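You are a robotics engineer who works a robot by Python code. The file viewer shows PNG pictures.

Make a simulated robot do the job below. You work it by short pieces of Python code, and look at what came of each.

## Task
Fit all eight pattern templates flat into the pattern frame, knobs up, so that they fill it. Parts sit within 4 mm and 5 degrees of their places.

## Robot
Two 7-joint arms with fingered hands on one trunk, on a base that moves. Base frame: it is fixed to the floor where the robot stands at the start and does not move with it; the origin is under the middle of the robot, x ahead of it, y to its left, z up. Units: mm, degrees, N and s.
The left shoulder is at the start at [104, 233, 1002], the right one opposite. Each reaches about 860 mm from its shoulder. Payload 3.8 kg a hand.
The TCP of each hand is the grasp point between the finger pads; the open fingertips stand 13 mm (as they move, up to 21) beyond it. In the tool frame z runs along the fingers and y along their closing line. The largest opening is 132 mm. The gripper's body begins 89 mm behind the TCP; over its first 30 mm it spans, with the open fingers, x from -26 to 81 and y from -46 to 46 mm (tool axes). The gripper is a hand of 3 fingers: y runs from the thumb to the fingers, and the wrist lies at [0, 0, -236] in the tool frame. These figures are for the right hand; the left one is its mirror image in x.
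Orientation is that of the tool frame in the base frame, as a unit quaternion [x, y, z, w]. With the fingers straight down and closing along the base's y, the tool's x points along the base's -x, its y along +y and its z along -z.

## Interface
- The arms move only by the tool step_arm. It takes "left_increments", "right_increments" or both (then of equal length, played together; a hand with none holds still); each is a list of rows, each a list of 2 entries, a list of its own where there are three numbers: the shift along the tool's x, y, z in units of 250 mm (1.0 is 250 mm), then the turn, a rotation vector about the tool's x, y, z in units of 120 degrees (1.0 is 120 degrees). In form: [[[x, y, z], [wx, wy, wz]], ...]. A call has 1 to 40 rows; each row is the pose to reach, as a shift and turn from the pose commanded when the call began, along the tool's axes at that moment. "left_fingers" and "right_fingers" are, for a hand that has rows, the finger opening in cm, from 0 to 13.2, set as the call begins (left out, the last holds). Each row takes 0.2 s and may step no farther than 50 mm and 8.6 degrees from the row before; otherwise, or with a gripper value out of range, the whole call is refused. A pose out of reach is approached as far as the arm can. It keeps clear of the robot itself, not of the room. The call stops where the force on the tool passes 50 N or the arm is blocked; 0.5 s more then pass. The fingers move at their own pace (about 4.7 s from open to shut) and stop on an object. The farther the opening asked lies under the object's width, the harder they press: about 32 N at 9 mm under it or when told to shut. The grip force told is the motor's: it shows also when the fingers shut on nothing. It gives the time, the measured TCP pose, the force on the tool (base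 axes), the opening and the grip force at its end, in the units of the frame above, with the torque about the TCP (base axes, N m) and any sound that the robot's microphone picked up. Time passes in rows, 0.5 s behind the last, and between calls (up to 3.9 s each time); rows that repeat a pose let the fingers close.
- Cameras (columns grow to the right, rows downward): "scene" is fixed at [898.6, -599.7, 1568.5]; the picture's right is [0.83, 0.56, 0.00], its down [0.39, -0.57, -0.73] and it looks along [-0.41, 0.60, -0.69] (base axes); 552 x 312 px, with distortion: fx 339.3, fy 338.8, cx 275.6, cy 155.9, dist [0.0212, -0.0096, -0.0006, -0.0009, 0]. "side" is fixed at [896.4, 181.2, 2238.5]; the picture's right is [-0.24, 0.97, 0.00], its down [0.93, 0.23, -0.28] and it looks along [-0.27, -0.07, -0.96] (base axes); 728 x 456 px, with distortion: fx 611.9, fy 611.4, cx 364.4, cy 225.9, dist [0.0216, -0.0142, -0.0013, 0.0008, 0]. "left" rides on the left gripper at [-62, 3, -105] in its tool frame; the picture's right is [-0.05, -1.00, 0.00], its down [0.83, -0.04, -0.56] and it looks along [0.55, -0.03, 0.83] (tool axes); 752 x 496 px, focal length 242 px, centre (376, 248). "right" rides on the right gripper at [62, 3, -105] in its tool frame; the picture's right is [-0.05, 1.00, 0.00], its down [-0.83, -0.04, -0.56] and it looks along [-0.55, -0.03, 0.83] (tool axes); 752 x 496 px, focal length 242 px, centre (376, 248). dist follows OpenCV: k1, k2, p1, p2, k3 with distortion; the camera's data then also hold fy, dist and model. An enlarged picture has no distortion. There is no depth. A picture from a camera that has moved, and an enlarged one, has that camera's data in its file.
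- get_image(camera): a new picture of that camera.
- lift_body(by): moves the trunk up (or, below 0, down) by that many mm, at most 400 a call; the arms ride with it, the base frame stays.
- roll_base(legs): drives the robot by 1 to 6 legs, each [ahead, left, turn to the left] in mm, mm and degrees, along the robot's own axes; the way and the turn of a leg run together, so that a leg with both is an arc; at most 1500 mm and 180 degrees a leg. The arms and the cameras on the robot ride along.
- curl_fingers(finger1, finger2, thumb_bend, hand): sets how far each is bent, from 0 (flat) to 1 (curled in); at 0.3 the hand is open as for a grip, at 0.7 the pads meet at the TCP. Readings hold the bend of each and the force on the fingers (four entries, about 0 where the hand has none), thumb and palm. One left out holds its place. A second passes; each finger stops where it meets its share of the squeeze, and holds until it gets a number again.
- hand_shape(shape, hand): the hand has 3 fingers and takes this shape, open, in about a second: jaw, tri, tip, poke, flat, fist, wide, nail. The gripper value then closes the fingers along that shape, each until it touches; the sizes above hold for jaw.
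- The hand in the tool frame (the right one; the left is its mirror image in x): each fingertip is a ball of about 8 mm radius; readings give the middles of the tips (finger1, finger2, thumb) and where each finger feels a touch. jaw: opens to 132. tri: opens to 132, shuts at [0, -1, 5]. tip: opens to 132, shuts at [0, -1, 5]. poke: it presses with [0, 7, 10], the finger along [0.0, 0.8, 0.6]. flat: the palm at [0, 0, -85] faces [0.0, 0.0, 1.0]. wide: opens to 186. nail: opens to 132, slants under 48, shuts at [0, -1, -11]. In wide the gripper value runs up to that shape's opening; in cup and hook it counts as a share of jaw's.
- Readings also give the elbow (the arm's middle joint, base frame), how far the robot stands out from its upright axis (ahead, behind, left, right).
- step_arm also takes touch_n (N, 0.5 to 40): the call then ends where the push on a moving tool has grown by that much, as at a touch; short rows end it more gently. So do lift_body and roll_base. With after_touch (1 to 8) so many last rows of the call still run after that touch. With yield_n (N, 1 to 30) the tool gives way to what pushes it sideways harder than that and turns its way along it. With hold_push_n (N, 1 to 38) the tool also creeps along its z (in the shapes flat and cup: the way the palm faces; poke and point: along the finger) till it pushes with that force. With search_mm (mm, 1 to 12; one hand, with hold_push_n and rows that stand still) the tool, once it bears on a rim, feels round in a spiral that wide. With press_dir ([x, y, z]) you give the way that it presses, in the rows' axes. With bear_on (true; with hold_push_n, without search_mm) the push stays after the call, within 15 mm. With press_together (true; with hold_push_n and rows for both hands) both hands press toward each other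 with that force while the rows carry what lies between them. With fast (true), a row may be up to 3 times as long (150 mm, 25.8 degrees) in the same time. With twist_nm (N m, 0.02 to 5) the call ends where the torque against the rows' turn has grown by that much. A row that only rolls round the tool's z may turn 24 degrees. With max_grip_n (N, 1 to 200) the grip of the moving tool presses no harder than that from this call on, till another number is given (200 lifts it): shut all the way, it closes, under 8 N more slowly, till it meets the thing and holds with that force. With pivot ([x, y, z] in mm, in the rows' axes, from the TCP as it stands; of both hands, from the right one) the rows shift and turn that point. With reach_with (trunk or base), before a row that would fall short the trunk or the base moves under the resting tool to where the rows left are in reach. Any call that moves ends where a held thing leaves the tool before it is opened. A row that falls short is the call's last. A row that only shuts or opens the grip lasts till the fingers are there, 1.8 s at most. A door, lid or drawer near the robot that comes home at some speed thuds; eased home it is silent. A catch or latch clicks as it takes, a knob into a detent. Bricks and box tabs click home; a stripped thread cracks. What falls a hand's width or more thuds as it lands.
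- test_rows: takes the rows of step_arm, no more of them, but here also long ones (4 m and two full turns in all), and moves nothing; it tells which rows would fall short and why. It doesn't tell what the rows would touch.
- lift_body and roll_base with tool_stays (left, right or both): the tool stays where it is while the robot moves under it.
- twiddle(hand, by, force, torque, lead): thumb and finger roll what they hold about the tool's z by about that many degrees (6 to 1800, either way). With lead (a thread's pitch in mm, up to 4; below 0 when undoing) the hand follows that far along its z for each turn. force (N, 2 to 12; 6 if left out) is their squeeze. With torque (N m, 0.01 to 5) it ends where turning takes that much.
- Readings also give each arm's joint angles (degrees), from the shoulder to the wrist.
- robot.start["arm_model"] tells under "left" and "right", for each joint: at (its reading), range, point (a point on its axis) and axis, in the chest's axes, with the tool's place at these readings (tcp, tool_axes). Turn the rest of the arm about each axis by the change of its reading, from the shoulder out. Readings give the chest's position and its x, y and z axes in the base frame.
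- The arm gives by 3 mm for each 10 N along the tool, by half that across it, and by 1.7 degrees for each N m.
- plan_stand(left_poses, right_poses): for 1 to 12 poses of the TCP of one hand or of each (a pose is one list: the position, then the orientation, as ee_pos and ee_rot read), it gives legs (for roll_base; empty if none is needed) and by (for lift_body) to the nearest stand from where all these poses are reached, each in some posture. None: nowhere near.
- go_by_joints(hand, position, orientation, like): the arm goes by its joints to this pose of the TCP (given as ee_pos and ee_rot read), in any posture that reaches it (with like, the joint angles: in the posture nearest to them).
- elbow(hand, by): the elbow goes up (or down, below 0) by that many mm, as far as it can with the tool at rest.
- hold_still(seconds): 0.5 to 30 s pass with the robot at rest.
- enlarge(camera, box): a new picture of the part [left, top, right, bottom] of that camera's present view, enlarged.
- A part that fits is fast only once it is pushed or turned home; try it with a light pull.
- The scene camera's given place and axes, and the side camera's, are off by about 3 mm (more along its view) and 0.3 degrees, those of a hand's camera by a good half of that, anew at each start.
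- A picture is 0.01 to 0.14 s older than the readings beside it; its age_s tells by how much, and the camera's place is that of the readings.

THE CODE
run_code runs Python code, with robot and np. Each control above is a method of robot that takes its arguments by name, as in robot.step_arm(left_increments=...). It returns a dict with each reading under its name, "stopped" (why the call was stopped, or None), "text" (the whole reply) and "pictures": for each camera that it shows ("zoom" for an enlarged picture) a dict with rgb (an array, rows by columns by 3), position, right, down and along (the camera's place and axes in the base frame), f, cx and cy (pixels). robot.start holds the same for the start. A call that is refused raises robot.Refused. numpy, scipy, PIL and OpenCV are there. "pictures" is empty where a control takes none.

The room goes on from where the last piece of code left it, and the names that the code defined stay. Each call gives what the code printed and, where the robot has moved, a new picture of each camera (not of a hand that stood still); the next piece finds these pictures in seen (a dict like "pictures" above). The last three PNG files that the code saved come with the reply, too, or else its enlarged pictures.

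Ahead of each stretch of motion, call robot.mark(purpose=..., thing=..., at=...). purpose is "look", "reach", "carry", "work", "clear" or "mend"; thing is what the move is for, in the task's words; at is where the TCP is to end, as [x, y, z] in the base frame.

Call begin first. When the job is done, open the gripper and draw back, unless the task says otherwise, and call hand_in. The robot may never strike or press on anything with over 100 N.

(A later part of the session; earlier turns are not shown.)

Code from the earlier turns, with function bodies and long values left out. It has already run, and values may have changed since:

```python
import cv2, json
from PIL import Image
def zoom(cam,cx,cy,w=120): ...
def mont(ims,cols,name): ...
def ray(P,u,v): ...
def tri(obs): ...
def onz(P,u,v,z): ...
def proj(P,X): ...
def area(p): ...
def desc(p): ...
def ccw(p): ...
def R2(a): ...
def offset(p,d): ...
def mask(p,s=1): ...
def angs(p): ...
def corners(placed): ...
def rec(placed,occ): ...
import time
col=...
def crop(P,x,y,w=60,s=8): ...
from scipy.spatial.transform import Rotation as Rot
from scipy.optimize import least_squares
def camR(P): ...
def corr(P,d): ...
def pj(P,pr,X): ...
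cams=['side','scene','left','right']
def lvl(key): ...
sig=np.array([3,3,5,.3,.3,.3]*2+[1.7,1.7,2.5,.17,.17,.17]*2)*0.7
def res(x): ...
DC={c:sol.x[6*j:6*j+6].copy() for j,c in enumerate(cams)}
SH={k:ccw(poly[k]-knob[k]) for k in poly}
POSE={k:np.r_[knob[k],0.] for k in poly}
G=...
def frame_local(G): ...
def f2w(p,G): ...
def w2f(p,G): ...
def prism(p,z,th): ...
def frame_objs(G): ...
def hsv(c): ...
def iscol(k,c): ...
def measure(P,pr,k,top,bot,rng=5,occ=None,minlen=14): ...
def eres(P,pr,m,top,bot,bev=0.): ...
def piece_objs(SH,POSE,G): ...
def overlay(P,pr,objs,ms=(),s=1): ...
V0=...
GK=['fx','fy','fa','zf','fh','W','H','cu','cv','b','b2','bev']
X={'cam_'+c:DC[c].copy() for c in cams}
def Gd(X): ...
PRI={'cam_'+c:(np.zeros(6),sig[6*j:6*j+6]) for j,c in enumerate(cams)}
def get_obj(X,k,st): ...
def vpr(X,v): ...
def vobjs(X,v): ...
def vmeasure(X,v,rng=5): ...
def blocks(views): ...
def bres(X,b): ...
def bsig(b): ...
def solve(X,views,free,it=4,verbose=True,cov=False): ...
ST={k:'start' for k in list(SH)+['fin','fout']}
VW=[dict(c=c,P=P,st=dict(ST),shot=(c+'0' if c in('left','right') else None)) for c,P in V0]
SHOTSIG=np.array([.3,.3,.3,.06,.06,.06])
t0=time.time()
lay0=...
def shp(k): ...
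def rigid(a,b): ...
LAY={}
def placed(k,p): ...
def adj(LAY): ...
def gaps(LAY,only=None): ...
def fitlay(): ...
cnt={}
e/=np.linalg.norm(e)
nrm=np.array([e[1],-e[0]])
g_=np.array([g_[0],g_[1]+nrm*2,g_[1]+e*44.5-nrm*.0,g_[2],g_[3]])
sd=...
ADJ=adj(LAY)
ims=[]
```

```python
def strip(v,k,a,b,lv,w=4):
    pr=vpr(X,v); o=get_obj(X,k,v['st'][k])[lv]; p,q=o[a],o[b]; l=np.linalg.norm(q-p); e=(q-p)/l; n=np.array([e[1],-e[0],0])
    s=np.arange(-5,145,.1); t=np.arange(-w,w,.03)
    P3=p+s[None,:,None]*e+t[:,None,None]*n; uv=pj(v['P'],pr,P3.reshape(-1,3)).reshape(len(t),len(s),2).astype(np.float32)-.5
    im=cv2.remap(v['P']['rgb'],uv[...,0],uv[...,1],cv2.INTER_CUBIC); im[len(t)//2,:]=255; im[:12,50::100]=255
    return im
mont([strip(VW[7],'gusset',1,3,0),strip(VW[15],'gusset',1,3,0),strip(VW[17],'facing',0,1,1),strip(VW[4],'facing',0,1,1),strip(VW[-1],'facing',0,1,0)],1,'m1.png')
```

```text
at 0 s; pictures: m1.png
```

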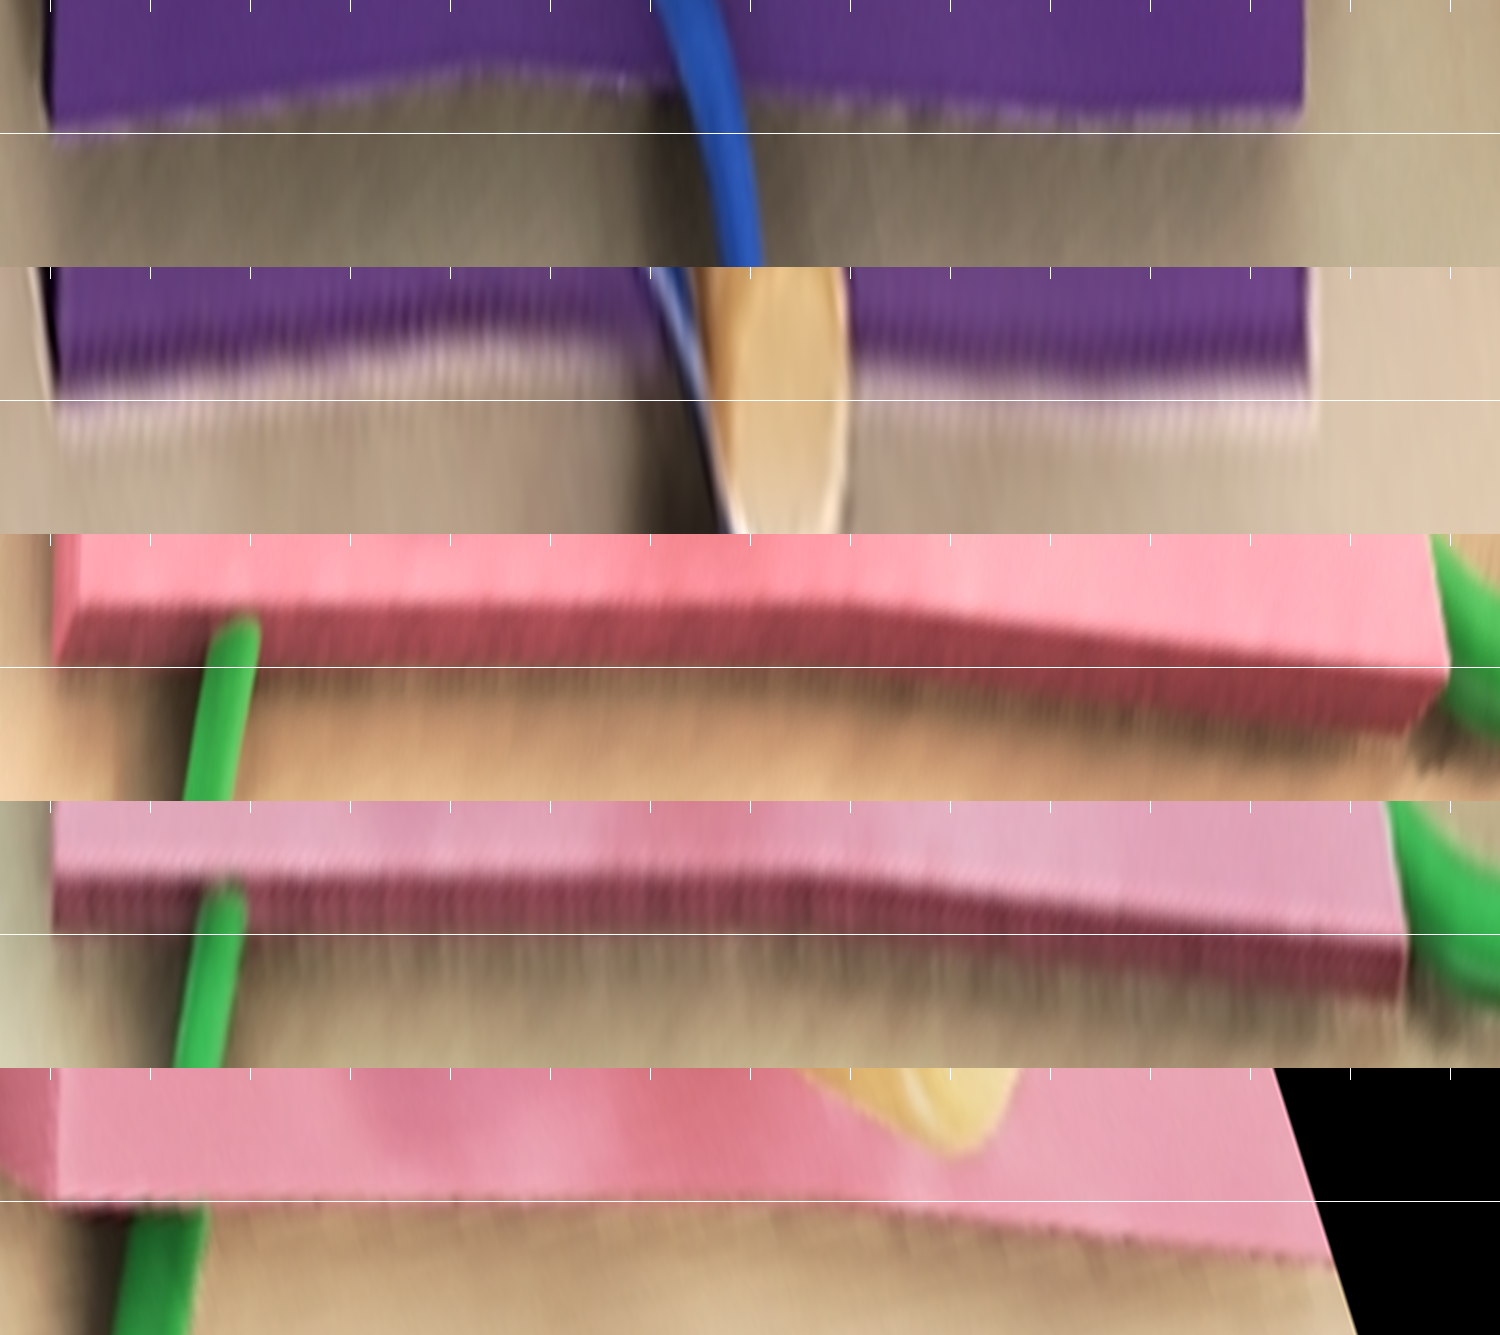

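```python
def along(p,q,lst):
    e=(q-p)/np.linalg.norm(q-p); n=np.array([e[1],-e[0]]); return [p+e*s+n*t for s,t in lst]
g_=shp('gusset'); X['sh_gusset']=np.array([g_[0]]+along(g_[1],g_[3],[(0,0),(44,-2),(104,-.3),(125.3,-.55)])+[g_[4]]).ravel()
g_=shp('facing'); X['sh_facing']=np.array(along(g_[0],g_[1],[(0,0),(76,-.1),(135.3,2)])+[g_[2],g_[3]]).ravel()
for k in SH: PRI['sh_'+k]=(X['sh_'+k].copy(),np.ones(len(X['sh_'+k]))*1.5)
for rng in(4,3):
    for v in VW: vmeasure(X,v,rng)
    sd=solve(X,VW,list(X))
ADJ=adj(LAY); fitlay()
for g in gaps(LAY): print(g)
G=Gd(X); print(G)
TG={k:np.r_[f2w(LAY[k][:2],G),(LAY[k][2]+G['fa']+180)%360-180] for k in LAY}
for k in TG: print(k,POSE[k],TG[k])
def drawlay(L_,name,s=4):
    im=np.full((200*s,290*s,3),255,np.uint8); f=lambda p:np.round((p+10)*s*16).astype(np.int32)
    cv2.polylines(im,[f(frame_local(Gd(X))[0])],True,(0,0,0),1,cv2.LINE_AA,4)
    for k in L_:
        cv2.fillPoly(im,[f(placed(k,L_[k]))],col[k],cv2.LINE_AA,4); cv2.circle(im,tuple(f(L_[k][:2]).tolist()),8*s*16,(230,190,130),-1,cv2.LINE_AA,4)
    Image.fromarray(im).save(name)
drawlay(LAY,'m1.png')
def Rdown(yaw): return Rot.from_euler('z',yaw,degrees=True)*Rot.from_quat([0,1,0,0])
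def pose7(p,yaw): return [float(x) for x in p]+Rdown(yaw).as_quat().tolist()
r=robot.plan_stand(left_poses=[pose7([*POSE['gusset'][:2],800],0),pose7([*TG['gusset'][:2],800],24),pose7([*POSE['pocket'][:2],800],0),pose7([*POSE['front'][:2],800],0),pose7([*POSE['yoke'][:2],850],0),pose7([*TG['back'][:2],850],0)])
print(r['text'])
r=robot.plan_stand(left_poses=[pose7([*POSE['gusset'][:2],800],0),pose7([*TG['gusset'][:2],800],24),pose7([*POSE['pocket'][:2],800],0),pose7([*POSE['yoke'][:2],850],0),pose7([*TG['back'][:2],850],0)],right_poses=[pose7([*POSE['front'][:2],800],0),pose7([*POSE['sleeve'][:2],800],0)])
print(r['text'])
```

```text
n 652 med 0.12 p90 0.41 step 0.004
n 660 med 0.12 p90 0.39 step 0.004
gap [0.94 0.99]
('gusset', 4, 'pocket', 0, array([1.03, 0.98]))
('gusset', 1, 'yoke', 0, array([1.14, 0.83]))
('gusset', 2, 'facing', 1, array([0.86, 0.94]))
('gusset', 3, 'facing', 0, array([0.93, 1.06]))
('gusset', 0, 'fin', 3, array([1.05, 1.07]))
('gusset', 5, 'fin', 4, array([1., 1.]))
('pocket', 1, 'facing', 0, array([0.95, 0.89]))
('pocket', 2, 'fin', 0, array([1.03, 1.1 ]))
('pocket', 3, 'fin', 4, array([0.98, 0.97]))
('yoke', 5, 'facing', 2, array([0.8 , 0.73]))
('yoke', 3, 'front', 4, array([1.09, 1.16]))
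('yoke', 4, 'front', 3, array([0.74, 0.83]))
('yoke', 2, 'collar', 4, array([0.81, 1.09]))
('yoke', 1, 'fin', 3, array([0.76, 0.99]))
('facing', 3, 'front', 2, array([1.02, 0.96]))
('facing', 4, 'fin', 0, array([0.88, 0.85]))
('front', 0, 'sleeve', 4, array([1.01, 0.93]))
('front', 5, 'sleeve', 5, array([0.9 , 0.91]))
('front', 1, 'fin', 0, array([1.05, 0.98]))
('sleeve', 0, 'back', 2, array([0.73, 1.32]))
('sleeve', 1, 'back', 1, array([0.91, 1.25]))
('sleeve', 2, 'back', 0, array([0.69, 0.97]))
('sleeve', 6, 'collar', 3, array([0.95, 0.92]))
('sleeve', 3, 'fin', 0, array([1.04, 0.89]))
('back', 3, 'collar', 3, array([0.93, 1.03]))
('back', 4, 'fin', 1, array([0.96, 1.  ]))
('back', 5, 'fin', 0, array([1.02, 1.12]))
('collar', 0, 'fin', 3, array([0.94, 1.02]))
('collar', 1, 'fin', 2, array([1.01, 1.09]))
('collar', 2, 'fin', 1, array([0.94, 0.99]))
{'fx': np.float64(699.6927748739015), 'fy': np.float64(-355.00597070992166), 'fa': np.float64(96.62106449861962), 'zf': np.float64(791.7462901423635), 'fh': np.float64(4.404708624511405), 'W': np.float64(270.7130636613806), 'H': np.float64(180.83176475058693), 'cu': np.float64(26.129548075575116), 'cv': np.float64(26.114213978659773), 'b': np.float64(13.54079382660709), 'b2': np.float64(27.784332848094472), 'bev': np.float64(0.49282920988878), 'zt': np.float64(786.9566619615566), 'th': np.float64(5.5687296210592425)}
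gusset [632.32 502.14   0.  ] [ 637.68 -337.26   23.97]
pocket [723.98 209.     0.  ] [ 547.17 -352.16   29.54]
yoke [485.22 214.87   0.  ] [ 665.08 -281.16   -3.23]
facing [451.82 393.7    0.  ] [ 577.1  -312.84  -68.83]
front [ 807.61 -122.27    0.  ] [ 576.27 -256.99  176.24]
sleeve [675.06  26.46   0.  ] [ 614.52 -183.12  129.68]
back [610.5  336.97   0.  ] [ 555.5  -141.23  -72.17]
collar [530.23  71.13   0.  ] [ 651.64 -147.13   66.64]
legs: [[150.0, -75.0, 0.0], [0.0, 0.0, -30.0]]
by: -100.0
legs: [[300.0, -225.0, 0.0], [0.0, 0.0, 15.0]]
by: 100.0
at 0 s; pictures: scene, side, m1.png
```

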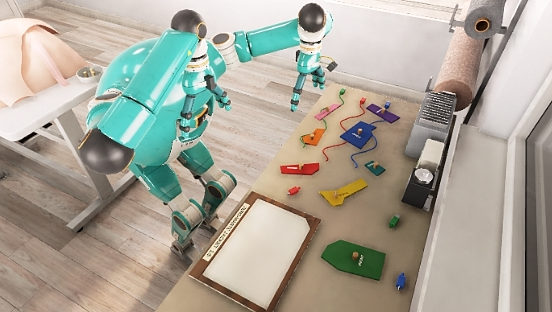

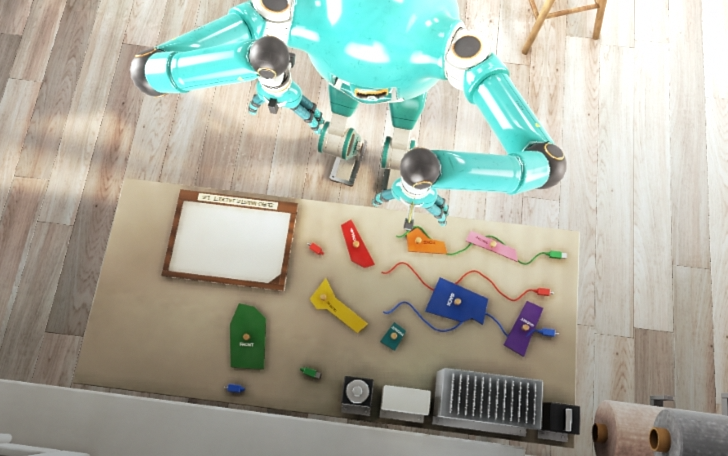

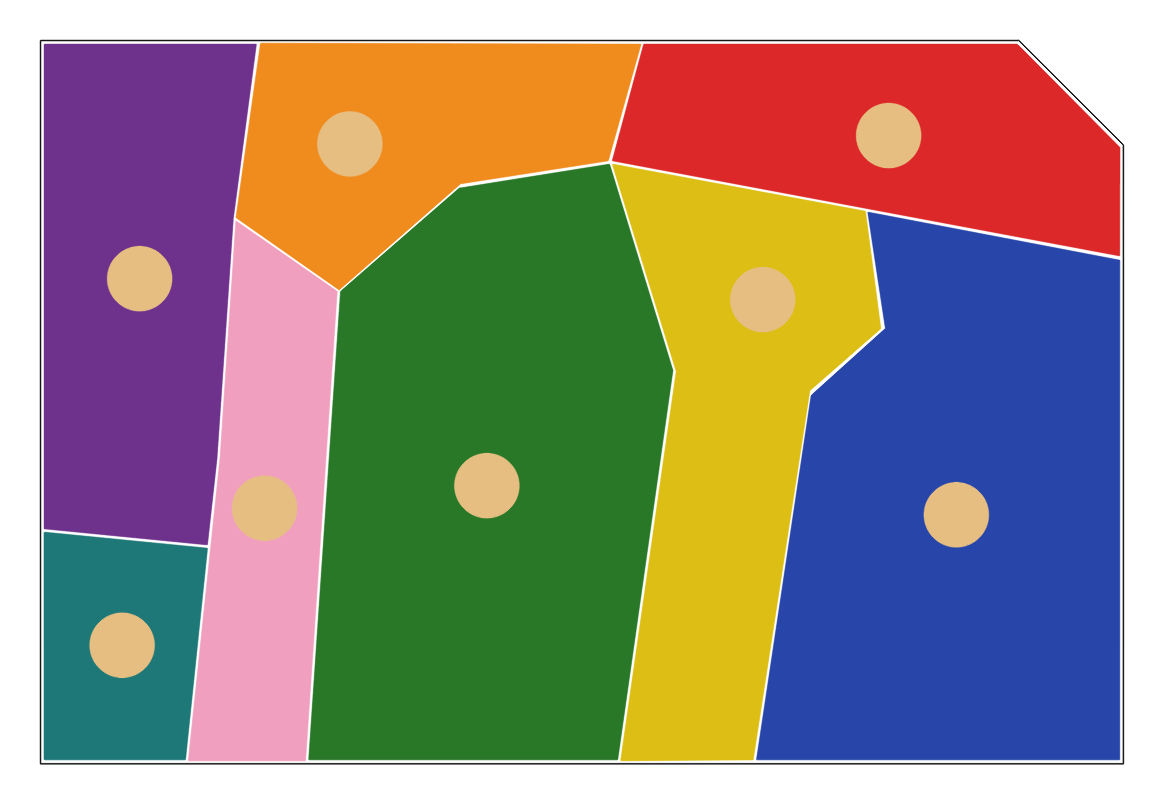

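```python
AM=robot.start['arm_model']
def fk(h,q):
    m=AM[h]; R=np.eye(3);t=np.zeros(3);ps=[];ax=[]
    for a,p,q0,qq in zip(m['axis'],m['point'],m['at'],q):
        a=np.array(a)/np.linalg.norm(a);p=np.array(p); ps.append(R@p+t);ax.append(R@a)
        Rj=cv2.Rodrigues(a*np.radians(qq-q0))[0]; t=t+R@(p-Rj@p); R=R@Rj
    return R@np.array(m['tcp'])+t,R@np.array(m['tool_axes']).T,np.array(ps),np.array(ax)
CH0=np.array(robot.start['chest position']);CR0=np.array(robot.start['chest axes']).T
p,R,_,_=fk('left',AM['left']['at']);print(CR0@p+CH0,CR0@R)
def tolocal(p,yaw,B): return np.r_[R2(-B[2])@(np.array(p[:2])-B[:2]),p[2]],yaw-B[2]
def ik(h,p,yaw,q0=None):
    pt=CR0.T@(p-CH0);Rt=CR0.T@Rdown(yaw).as_matrix(); rg=np.array(AM[h]['range']); q=np.array(AM[h]['at'] if q0 is None else q0,float)
    for _ in range(150):
        pp,R,ps,ax=fk(h,q); e=np.r_[pt-pp,200*cv2.Rodrigues(Rt@R.T)[0].ravel()]
        J=np.vstack([np.cross(ax,pp-ps).T,200*ax.T]); Ji=J.T@np.linalg.inv(J@J.T+25*np.eye(6))
        gq=(np.exp(-(q-rg[:,0])/15)-np.exp(-(rg[:,1]-q)/15))*.3
        dq=Ji@e+(np.eye(7)-Ji@J)@gq; q=np.clip(q+np.clip(np.degrees(dq),-10,10),rg[:,0],rg[:,1])
    return q,np.linalg.norm(e),(ps@CR0.T+CH0)
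for B in [np.array([170,-160,6.6]),np.array([160,-160,0]),np.array([150,-120,-15]),np.array([180,-80,-30])]:
    print(B)
    for h,p in [('left',POSE['gusset']),('left',POSE['yoke']),('left',POSE['collar']),('left',POSE['front']),('left',TG['gusset']),('left',TG['pocket']),('left',TG['back']),('right',POSE['front']),('right',POSE['collar']),('right',POSE['sleeve']),('right',TG['front'])]:
        pl,y=tolocal([p[0],p[1],805],0,B); q,e,ps=ik(h,pl,y); print(' ',h,pl.round(),q.round(),round(e,1),'elbow',ps[3].round())
```

```text
[473.53 181.7  983.33] [[-1.  0.  0.]
 [ 0.  1.  0.]
 [-0.  0. -1.]]
[ 170.  -160.     6.6]
  left [535. 605. 805.] [ 109.   95.  -83.   59.  -75.   87. -108.] 0.0 elbow [ 249.  520. 1052.]
  left [356. 336. 805.] [ 57. 120. -25. 136. -71.  72. -49.] 0.0 elbow [ 143.  528. 1124.]
  left [384. 188. 805.] [122.  82. -79. 136. -80.  83. -16.] 0.0 elbow [ 308.  476. 1070.]
  left [638. -36. 805.] [133.  22. -93.  42. -71.  86. -49.] 0.0 elbow [ 416.  165. 1051.]
  left [ 444. -230.  805.] [139.   3. -86.  56. -73.  85. -15.] 0.0 elbow [ 371.   60. 1060.]
  left [ 353. -234.  805.] [140.   4. -83.  74. -75.  83.   3.] 0.0 elbow [ 371.   63. 1070.]
  left [385. -26. 805.] [134.  41. -84. 115. -78.  81.   5.] 0.0 elbow [ 415.  269. 1084.]
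  right [638. -36. 805.] [130.  36. -89.  58. 105. -86. -34.] 0.0 elbow [ 423. -244. 1055.]
  right [384. 188. 805.] [137.  13. -83.  82. 103. -84.  14.] 0.0 elbow [ 396. -109. 1068.]
  right [523. 127. 805.] [134.  20. -86.  65. 104. -85. -10.] 0.0 elbow [ 412. -150. 1060.]
  right [ 392. -143.  805.] [126.  73. -82. 132. 100. -83.   3.] 0.0 elbow [ 345. -436. 1075.]
[ 160 -160    0]
  left [472. 662. 805.] [  87.  103.  -63.   60.  -74.   87. -109.] 0.0 elbow [ 199.  540. 1051.]
  left [325. 375. 805.] [ 86. 128. -58. 140. -72.  70. -52.] 0.0 elbow [  85.  528. 1133.]
  left [370. 231. 805.] [112.  92. -69. 140. -79.  85. -15.] 0.0 elbow [ 264.  510. 1060.]
  left [648.  38. 805.] [132.  34. -93.  54. -72.  85. -44.] 0.0 elbow [ 423.  234. 1060.]
  left [ 478. -177.  805.] [137.  12. -87.  64. -74.  84. -10.] 0.0 elbow [ 396.  110. 1066.]
  left [ 387. -192.  805.] [139.  12. -84.  80. -76.  83.   7.] 0.0 elbow [ 393.  105. 1073.]
  left [395.  19. 805.] [132.  49. -84. 119. -79.  81.   8.] 0.0 elbow [ 407.  315. 1083.]
  right [648.  38. 805.] [131.  19. -88.  36. 104. -89. -46.] 0.0 elbow [ 415. -150. 1039.]
  right [370. 231. 805.] [139.   4. -82.  72. 103. -84.   7.] 0.0 elbow [ 376.  -67. 1063.]
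  right [515. 186. 805.] [136.   7. -85.  49. 104. -87. -20.] 0.0 elbow [ 388.  -84. 1050.]
  right [416. -97. 805.] [128.  64. -84. 124. 101. -82.  -2.] 0.0 elbow [ 376. -391. 1078.]
[ 150 -120  -15]
  left [305. 726. 805.] [  73.  127.  -81.   74.  -49.   69. -114.] 0.0 elbow [  97.  530. 1130.]
  left [237. 410. 805.] [108. 147. -83. 144. -75.  74. -51.] 30.7 elbow [ -30.  506. 1116.]
  left [318. 283. 805.] [ 51. 105.  -6. 144. -75.  86.  -8.] 13.8 elbow [ 174.  545. 1057.]
  left [636. 168. 805.] [129.  55. -92.  72. -75.  84. -32.] 0.0 elbow [ 399.  350. 1067.]
  left [527. -84. 805.] [135.  27. -89.  74. -74.  83.  -1.] 0.0 elbow [ 418.  193. 1072.]
  left [ 444. -121.  805.] [136.  24. -86.  86. -76.  82.  15.] 0.0 elbow [ 414.  174. 1076.]
  left [397.  84. 805.] [129.  61. -84. 127. -79.  81.  18.] 0.0 elbow [ 382.  381. 1081.]
  right [636. 168. 805.] [129. -13. -83.  17.  99. -89. -79.] 262.0 elbow [ 279.   40. 1012.]
  right [318. 283. 805.] [142.  -7. -80.  63. 104. -85.  -6.] 0.0 elbow [ 338.  -15. 1060.]
  right [469. 277. 805.] [139. -11. -81.  20. 102. -89. -36.] 6.7 elbow [ 289.   33. 1024.]
  right [447. -22. 805.] [131.  49. -85. 110. 101. -82. -17.] 0.0 elbow [ 407. -316. 1078.]
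[180 -80 -30]
  left [101. 730. 805.] [  50.  142. -105.   87.   -6.   52. -144.] 0.0 elbow [  78.  479. 1203.]
  left [117. 408. 805.] [ 69. 147. -90. 144. -71.  36. -63.] 118.8 elbow [  29.  475. 1199.]
  left [228. 306. 805.] [111. 141. -73. 144. -71.  76. -11.] 144.6 elbow [  -1.  520. 1111.]
  left [565. 277. 805.] [124.  78. -88.  95. -78.  84. -17.] 0.0 elbow [ 328.  458. 1068.]
  left [525.   6. 805.] [132.  43. -89.  90. -76.  82.  14.] 0.0 elbow [ 415.  282. 1077.]
  left [454. -52. 805.] [134.  36. -87.  97. -77.  81.  29.] 0.0 elbow [ 418.  242. 1080.]
  left [356. 135. 805.] [126.  72. -80. 139. -79.  82.  34.] 0.0 elbow [ 349.  432. 1076.]
  right [565. 277. 805.] [140. -13. -80.  17. 123. -95. -92.] 214.3 elbow [ 262.   47. 1049.]
  right [228. 306. 805.] [146. -14. -77.  66. 104. -84. -10.] 0.0 elbow [ 302.   17. 1064.]
  right [376. 340. 805.] [146. -23. -79.   9. 105. -91. -51.] 103.9 elbow [ 300.   22. 1043.]
  right [432.  45. 805.] [133.  38. -85. 103. 102. -82. -27.] 0.0 elbow [ 418. -252. 1077.]
at 0 s; pictures: none, as the robot has not moved
```

```python
CMD={h:(np.array(robot.start[h+'_ee_pos'],float),Rdown(0)) for h in('left','right')}
def torows(h,poses,base=None):
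    p0,R0=base or CMD[h]; out=[]; prev=np.zeros(3)
    for p,R in poses:
        rv=(R0.inv()*R).as_rotvec(degrees=True); n=np.linalg.norm(rv)
        if n>1e-6:
            alt=rv*(1-360/n)
            if np.linalg.norm(alt-prev)<np.linalg.norm(rv-prev): rv=alt
        prev=rv; out.append([(R0.inv().apply(np.array(p)-p0)/250).tolist(),(rv/120).tolist()])
    return out
def vt(h,lst,B,other):
    ps=[(lambda a:(a[0],Rdown(a[1])))(tolocal(p[:3],p[3],B)) for p in lst]
    o='left' if h=='right' else 'right'
    r=robot.test_rows(**{h+'_increments':torows(h,ps),o+'_increments':torows(o,[(np.array(other),Rdown(0))]*len(ps))})
    return r['text']
B=np.array([170,-165,5])
for k in ['gusset','pocket','yoke','facing','back']:
    a,b=POSE[k],TG[k]; y0=-b[2]/2
    print(k,vt('left',[(*a[:2],860,y0),(*a[:2],800,y0),(*a[:2],860,y0),(*((a[:2]+b[:2])/2),860,0),(*b[:2],860,-y0),(*b[:2],805,-y0)],B,(300,-450,950)))
for k in ['collar','sleeve','front']:
    a,b=POSE[k],TG[k]; y0=-b[2]/2
    print(k,vt('right',[(*a[:2],860,y0),(*a[:2],800,y0),(*a[:2],860,y0),(*((a[:2]+b[:2])/2),860,0),(*b[:2],860,-y0),(*b[:2],805,-y0)],B,(400,450,950)))
```

```text
gusset every row is in reach
left fingertips at the last pose, as now bent (base frame): [[454.0, -137.0, 800.0], [430.0, -140.0, 800.0], [460.0, -286.0, 801.0]]
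right fingertips at the last pose, as now bent (base frame): [[288.0, -376.0, 945.0], [312.0, -376.0, 945.0], [300.0, -525.0, 946.0]]
pocket every row is in reach
left fingertips at the last pose, as now bent (base frame): [[359.0, -143.0, 800.0], [335.0, -148.0, 800.0], [372.0, -292.0, 801.0]]
right fingertips at the last pose, as now bent (base frame): [[288.0, -376.0, 945.0], [312.0, -376.0, 945.0], [300.0, -525.0, 946.0]]
yoke every row is in reach
left fingertips at the last pose, as now bent (base frame): [[504.0, -86.0, 800.0], [480.0, -83.0, 800.0], [474.0, -233.0, 801.0]]
right fingertips at the last pose, as now bent (base frame): [[288.0, -376.0, 945.0], [312.0, -376.0, 945.0], [300.0, -525.0, 946.0]]
facing every row is in reach
left fingertips at the last pose, as now bent (base frame): [[449.0, -132.0, 800.0], [430.0, -117.0, 800.0], [345.0, -240.0, 801.0]]
right fingertips at the last pose, as now bent (base frame): [[288.0, -376.0, 945.0], [312.0, -376.0, 945.0], [300.0, -525.0, 946.0]]
back every row is in reach
left fingertips at the last pose, as now bent (base frame): [[444.0, 39.0, 800.0], [426.0, 55.0, 800.0], [337.0, -66.0, 801.0]]
right fingertips at the last pose, as now bent (base frame): [[288.0, -376.0, 945.0], [312.0, -376.0, 945.0], [300.0, -525.0, 946.0]]
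collar every row is in reach
left fingertips at the last pose, as now bent (base frame): [[412.0, 525.0, 945.0], [388.0, 525.0, 945.0], [400.0, 376.0, 946.0]]
right fingertips at the last pose, as now bent (base frame): [[436.0, 35.0, 800.0], [457.0, 46.0, 800.0], [518.0, -90.0, 801.0]]
sleeve every row is in reach
left fingertips at the last pose, as now bent (base frame): [[412.0, 525.0, 945.0], [388.0, 525.0, 945.0], [400.0, 376.0, 946.0]]
right fingertips at the last pose, as now bent (base frame): [[372.0, -30.0, 800.0], [384.0, -9.0, 800.0], [507.0, -95.0, 801.0]]
front every row is in reach
left fingertips at the last pose, as now bent (base frame): [[412.0, 525.0, 945.0], [388.0, 525.0, 945.0], [400.0, 376.0, 946.0]]
right fingertips at the last pose, as now bent (base frame): [[322.0, -130.0, 800.0], [325.0, -106.0, 800.0], [472.0, -136.0, 801.0]]
at 0 s; pictures: scene, side
```

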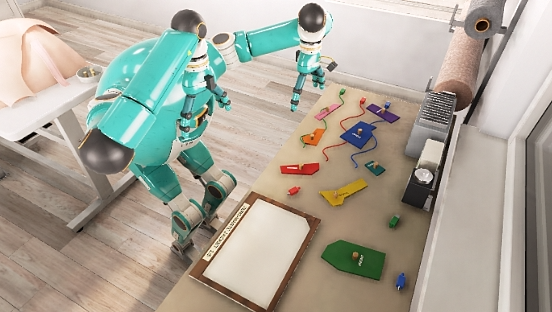

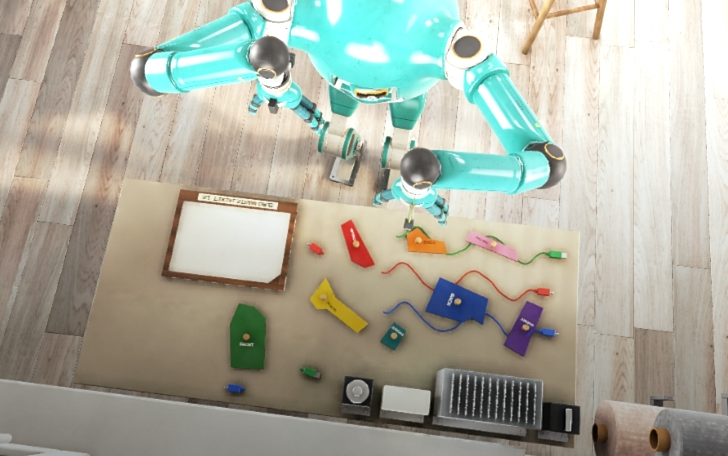

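```python
robot.mark(purpose='reach',thing='collar template',at=[529,-259,1033])
r=robot.roll_base(legs=[[165,-170,5]])
print(r['text']); LAST=r
```

```text
time_s: 2.2
left_ee_pos: [624.4, 61.5, 983.5]
left_ee_rot: [-0.043, 0.999, 0.0, 0.0]
left_force: [-0.7, -0.1, -0.3]
left_ft_torque: [-0.02, -0.01, -0.02]
left_finger_gap: 131.8
left_grasp_force: 0.0
left_shape: jaw
left_bend: [0.3, 0.3, 0.3]
left_finger forces: [0.0, 0.0, 0.0, 0.0, 0.1, 0.0]
left_fingertips: [[-12.0, 73.5, 4.5], [12.1, 73.7, 4.0], [-0.1, -75.1, 3.8]]
left_joint angles: [125.3, 68.9, -52.2, 103.2, -69.8, 115.2, -20.3]
left_elbow: [483.3, 285.6, 1082.4]
right_ee_pos: [527.4, -254.3, 1033.1]
right_ee_rot: [-0.044, 0.999, 0.0, 0.001]
right_force: [0.1, -0.5, -0.1]
right_ft_torque: [-0.02, -0.04, -0.02]
right_finger_gap: 131.7
right_grasp_force: 0.1
right_shape: jaw
right_bend: [0.3, 0.3, 0.3]
right_finger forces: [0.0, 0.1, 0.0, 0.1, 0.1, 0.0]
right_fingertips: [[12.8, 74.9, 5.5], [-11.7, 74.4, 5.2], [-0.1, -75.3, 4.2]]
right_joint angles: [135.8, 63.8, -46.5, 116.6, 128.6, -115.2, 7.3]
right_elbow: [559.7, -513.4, 1125.3]
trunk travel left (down, up): [-294.0, 188.0]
robot x, y, heading: [172.6, -155.6, 5.1]
stands out: [560.0, 291.0, 494.0, 460.0]
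chest position: [223.9, -155.3, 997.4]
chest axes: [[0.837, 0.072, -0.5424], [-0.0862, 0.9963, -0.0007], [0.5403, 0.0473, 0.8401]]
at 2 s; pictures: scene, right, left, side
```

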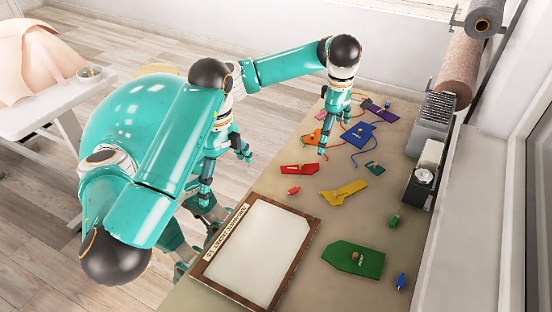

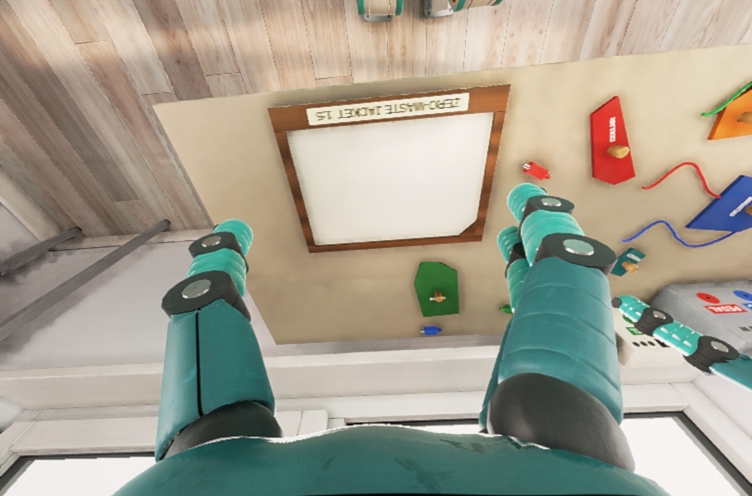

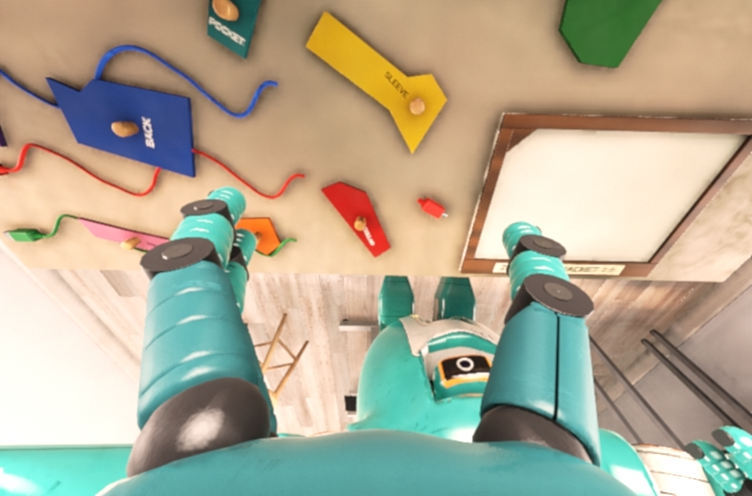

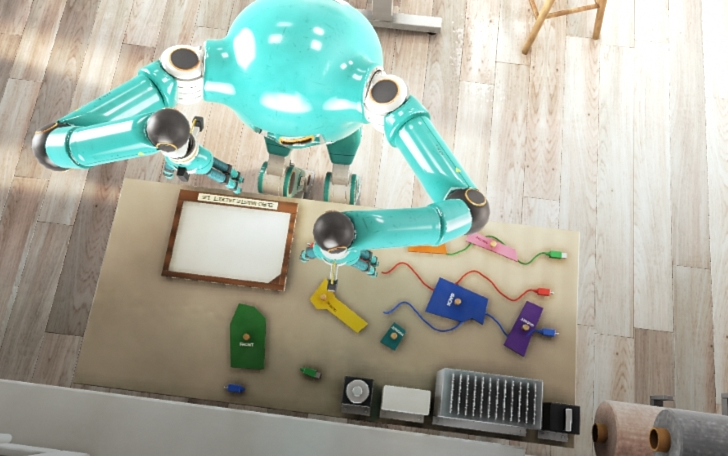

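```python
BASE=np.array([172.6,-155.6,5.05])
DIM={'side':(728,456),'scene':(552,312),'left':(752,496),'right':(752,496)}
SHOTSIG=np.array([.5,.5,.5,.1,.1,.1])
for s in('left0','right0'): PRI[s]=(np.zeros(6),SHOTSIG)
NS=[0]
def shoot(c,names,st=None,w=None,maxt=8):
    st=dict(st or ST); full=robot.get_image(camera=c)['pictures'][c]; W,H=DIM[c]
    w=w or {'side':122,'scene':92}.get(c,220); h=w*H/W
    shot=None
    if c in('left','right'):
        NS[0]+=1; shot=f'{c}{NS[0]}'; X[shot]=np.zeros(6); PRI[shot]=(np.zeros(6),SHOTSIG)
    pr=corr(full,X['cam_'+c]); pts_=[]
    for k in names:
        t=get_obj(X,k,st[k])[0]
        for i in range(len(t)): pts_.append(np.linspace(t[i],t[(i+1)%len(t)],max(3,int(np.linalg.norm(t[i]-t[(i+1)%len(t)])/4))))
    pts_=np.vstack(pts_); pts_=pts_[(pts_-pr[0])@pr[1][:,2]>20]; uv=pj(full,pr,pts_)
    uv=uv[(uv[:,0]>4)&(uv[:,0]<W-4)&(uv[:,1]>4)&(uv[:,1]<H-4)]; out=[]
    gx,gy=np.meshgrid(np.linspace(w/2,W-w/2,60),np.linspace(h/2,H-h/2,50)); g=np.c_[gx.ravel(),gy.ravel()]
    while len(uv)>2 and len(out)<maxt:
        ins=(np.abs(uv[None,:,0]-g[:,None,0])<w/2-4)&(np.abs(uv[None,:,1]-g[:,None,1])<h/2-4); n=ins.sum(1)
        cand=np.where(n==n.max())[0]; u=uv[ins[cand[0]]]; mid=(u.min(0)+u.max(0))/2; b=cand[np.argmin(np.linalg.norm(g[cand]-mid,axis=1))]
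        out.append(dict(c=c,P=zoom(c,*g[b],w),st=st,shot=shot)); uv=uv[~ins[b]]
    return out
t0=time.time()
nv=shoot('left',['fout','sleeve','collar','back','pocket','front'],w=180,maxt=9)+shoot('right',['fout','front','collar','pocket'],w=170)
print(len(nv),time.time()-t0)
for v in nv: vmeasure(X,v,12)
solve(X,nv,['left1','right2']); print(X['left1'],X['right2'])
VW+=nv
for v in nv: vmeasure(X,v,4)
sd=solve(X,VW,list(X))
for k in X:
    if not k.startswith('sh_'): print(k,X[k],sd[k])
mont([overlay(v['P'],vpr(X,v),vobjs(X,v),v['ms']) for v in nv[:6]],2,'m1.png')
print(time.time()-t0)
```

```text
17 12.314538717269897
n 216 med 0.24 p90 0.75 step 0.041
[ 0.03  1.07 -0.88 -0.07 -0.1   0.05] [-0.24  0.34  0.95 -0.06  0.02  0.15]
n 876 med 0.14 p90 0.43 step 0.071
cam_side [ 1.37 -0.45  3.19  0.3  -0.08  0.01] [0.86 1.1  1.28 0.04 0.03 0.04]
cam_scene [-0.41  1.14  1.52 -0.3  -0.38  0.01] [0.69 0.81 1.   0.02 0.03 0.03]
cam_left [-0.56 -0.38 -0.49 -0.   -0.1  -0.04] [0.4  0.63 0.86 0.06 0.06 0.07]
cam_right [-0.96  0.28 -1.47 -0.1  -0.1   0.11] [0.51 0.68 0.87 0.06 0.06 0.07]
G [ 699.65 -354.88   96.62  791.57    4.43  270.62  180.77   26.     26.09   13.61   27.75    0.6 ] [0.45 0.5  0.04 1.02 0.28 0.24 0.17 0.23 0.23 0.07 0.09 0.24]
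T [786.76   5.5 ] [1.02 0.06]
bias [-0.05  0.09  0.05 -0.1 ] [0.07 0.06 0.11 0.08]
left0 [-0.06 -0.6   0.44  0.04  0.01 -0.05] [0.35 0.37 0.36 0.07 0.06 0.06]
right0 [-0.01 -0.21 -0.57 -0.03 -0.06 -0.02] [0.35 0.36 0.35 0.06 0.06 0.06]
left1 [-0.04  0.53 -0.48 -0.04 -0.07  0.02] [0.35 0.37 0.36 0.06 0.06 0.06]
right2 [-0.16  0.26  0.45 -0.04 -0.01  0.1 ] [0.36 0.36 0.36 0.06 0.06 0.06]
17.26144313812256
at 2 s; pictures: m1.png
```

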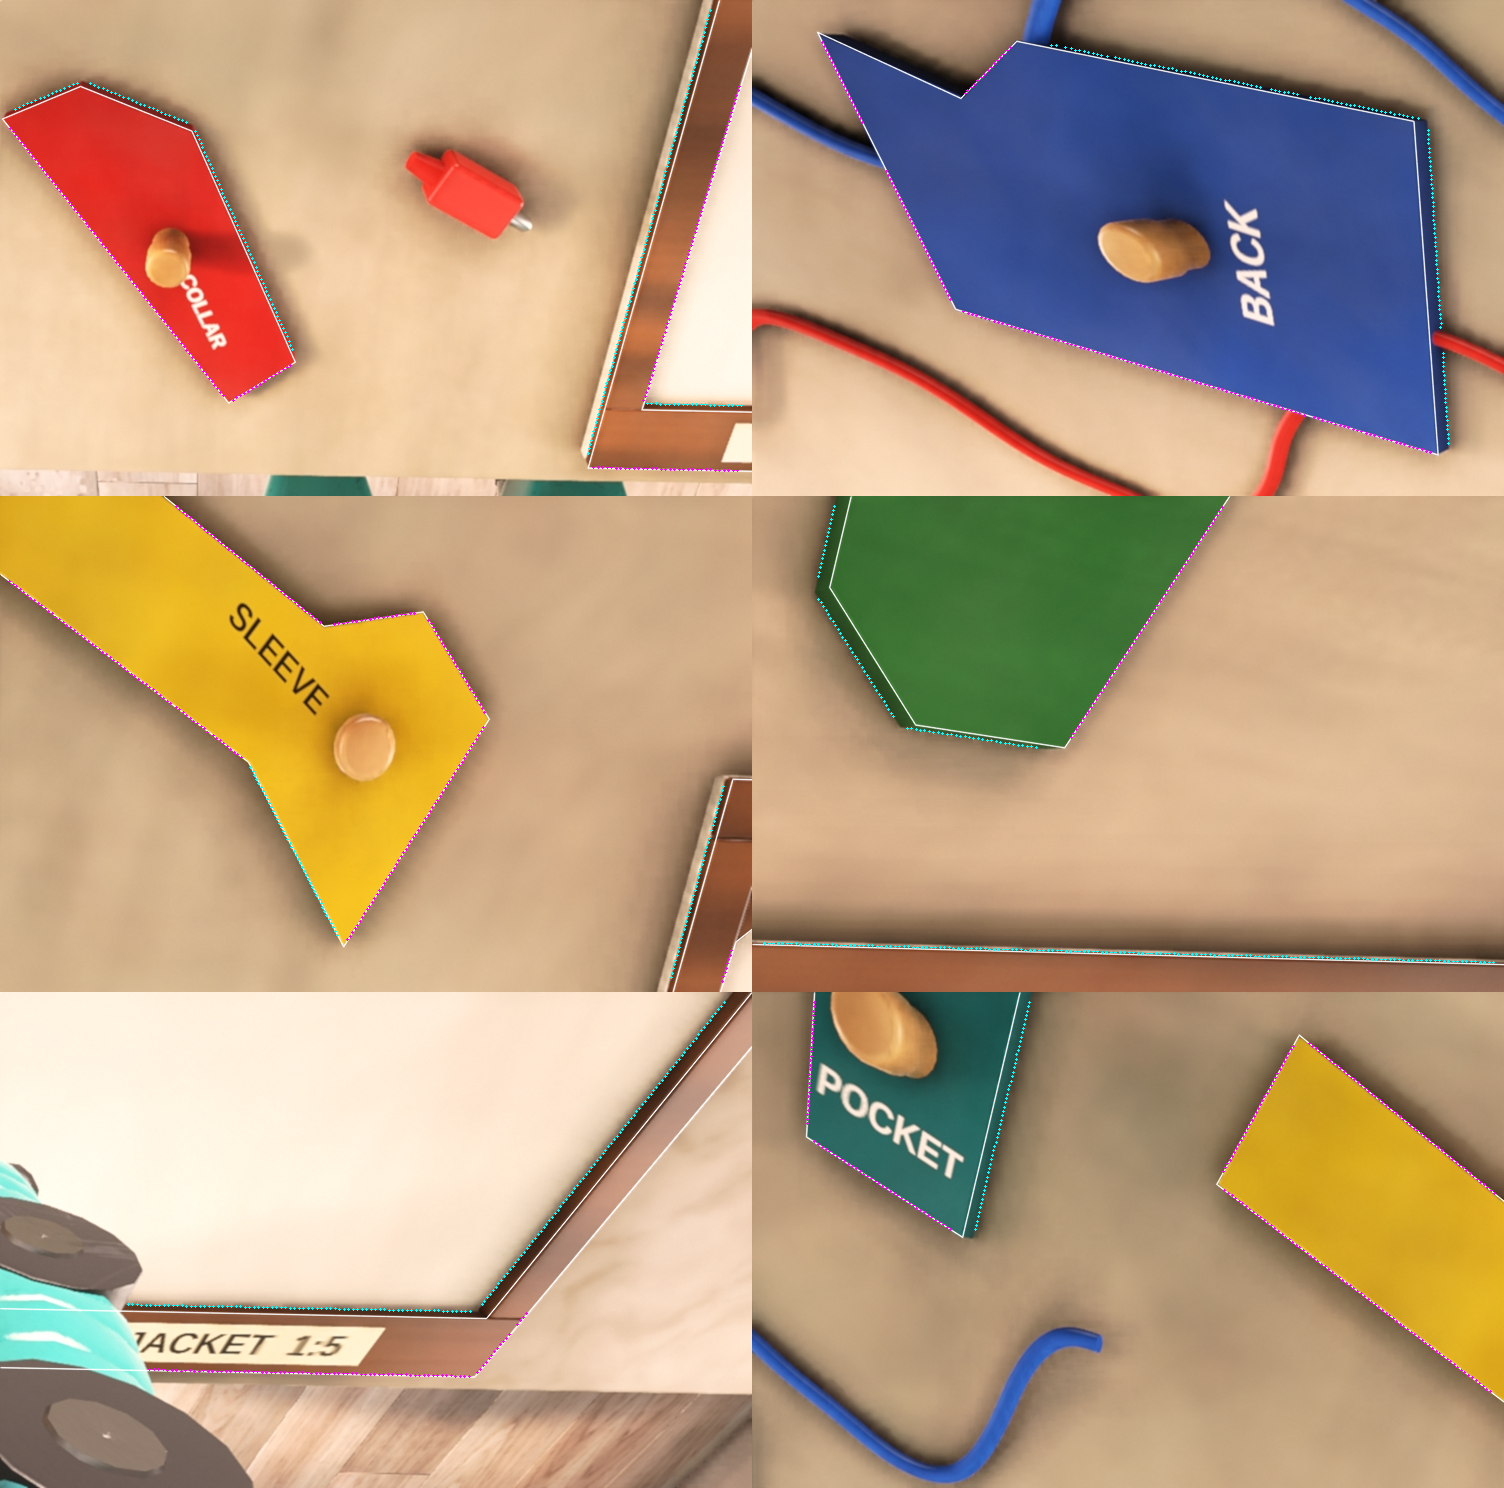

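```python
KN={k:np.zeros(2) for k in SH}
def knobcrop(v,k,r=8,h=18,S_=240):
    pr=vpr(X,v); c=POSE[k][:2]+KN[k]; z=X['T'][0]; P=v['P']
    if (np.r_[c,z]-pr[0])@pr[1][:,2]<20: return None
    th=np.linspace(0,2*np.pi,60); circ=lambda r,zz:pj(P,pr,np.c_[c[0]+r*np.cos(th),c[1]+r*np.sin(th),np.full(60,zz)])
    cs_=[circ(7,z),circ(r,z+h-1.5),circ(r-1.5,z+h)]; a=np.vstack(cs_); m=(a.min(0)+a.max(0))/2; w=(a.max(0)-a.min(0)).max()*.7
    if m[0]<w or m[1]<w or m[0]>P['rgb'].shape[1]-w or m[1]>P['rgb'].shape[0]-w: return None
    s=S_/(2*w); M=np.array([[s,0,-(m[0]-w-.5)*s-.5],[0,s,-(m[1]-w-.5)*s-.5]]); im=cv2.warpAffine(P['rgb'],M,(S_,S_),flags=cv2.INTER_CUBIC)
    for q in cs_: cv2.polylines(im,[np.round(((q-m+w)*s-.5)*16).astype(np.int32)],True,(0,255,255),1,cv2.LINE_AA,4)
    return im
ims=[]
for k in SH:
    row=[];seen_=set()
    for v in VW:
        key=(v['c'],v['shot'])
        if key in seen_: continue
        im=knobcrop(v,k)
        if im is not None: row.append(im); seen_.add(key)
    ims+=(row+[np.zeros((240,240,3),np.uint8)]*6)[:6]
mont(ims[:24],6,'m1.png');mont(ims[24:],6,'m2.png')
```

```text
at 2 s; pictures: m1.png, m2.png
```

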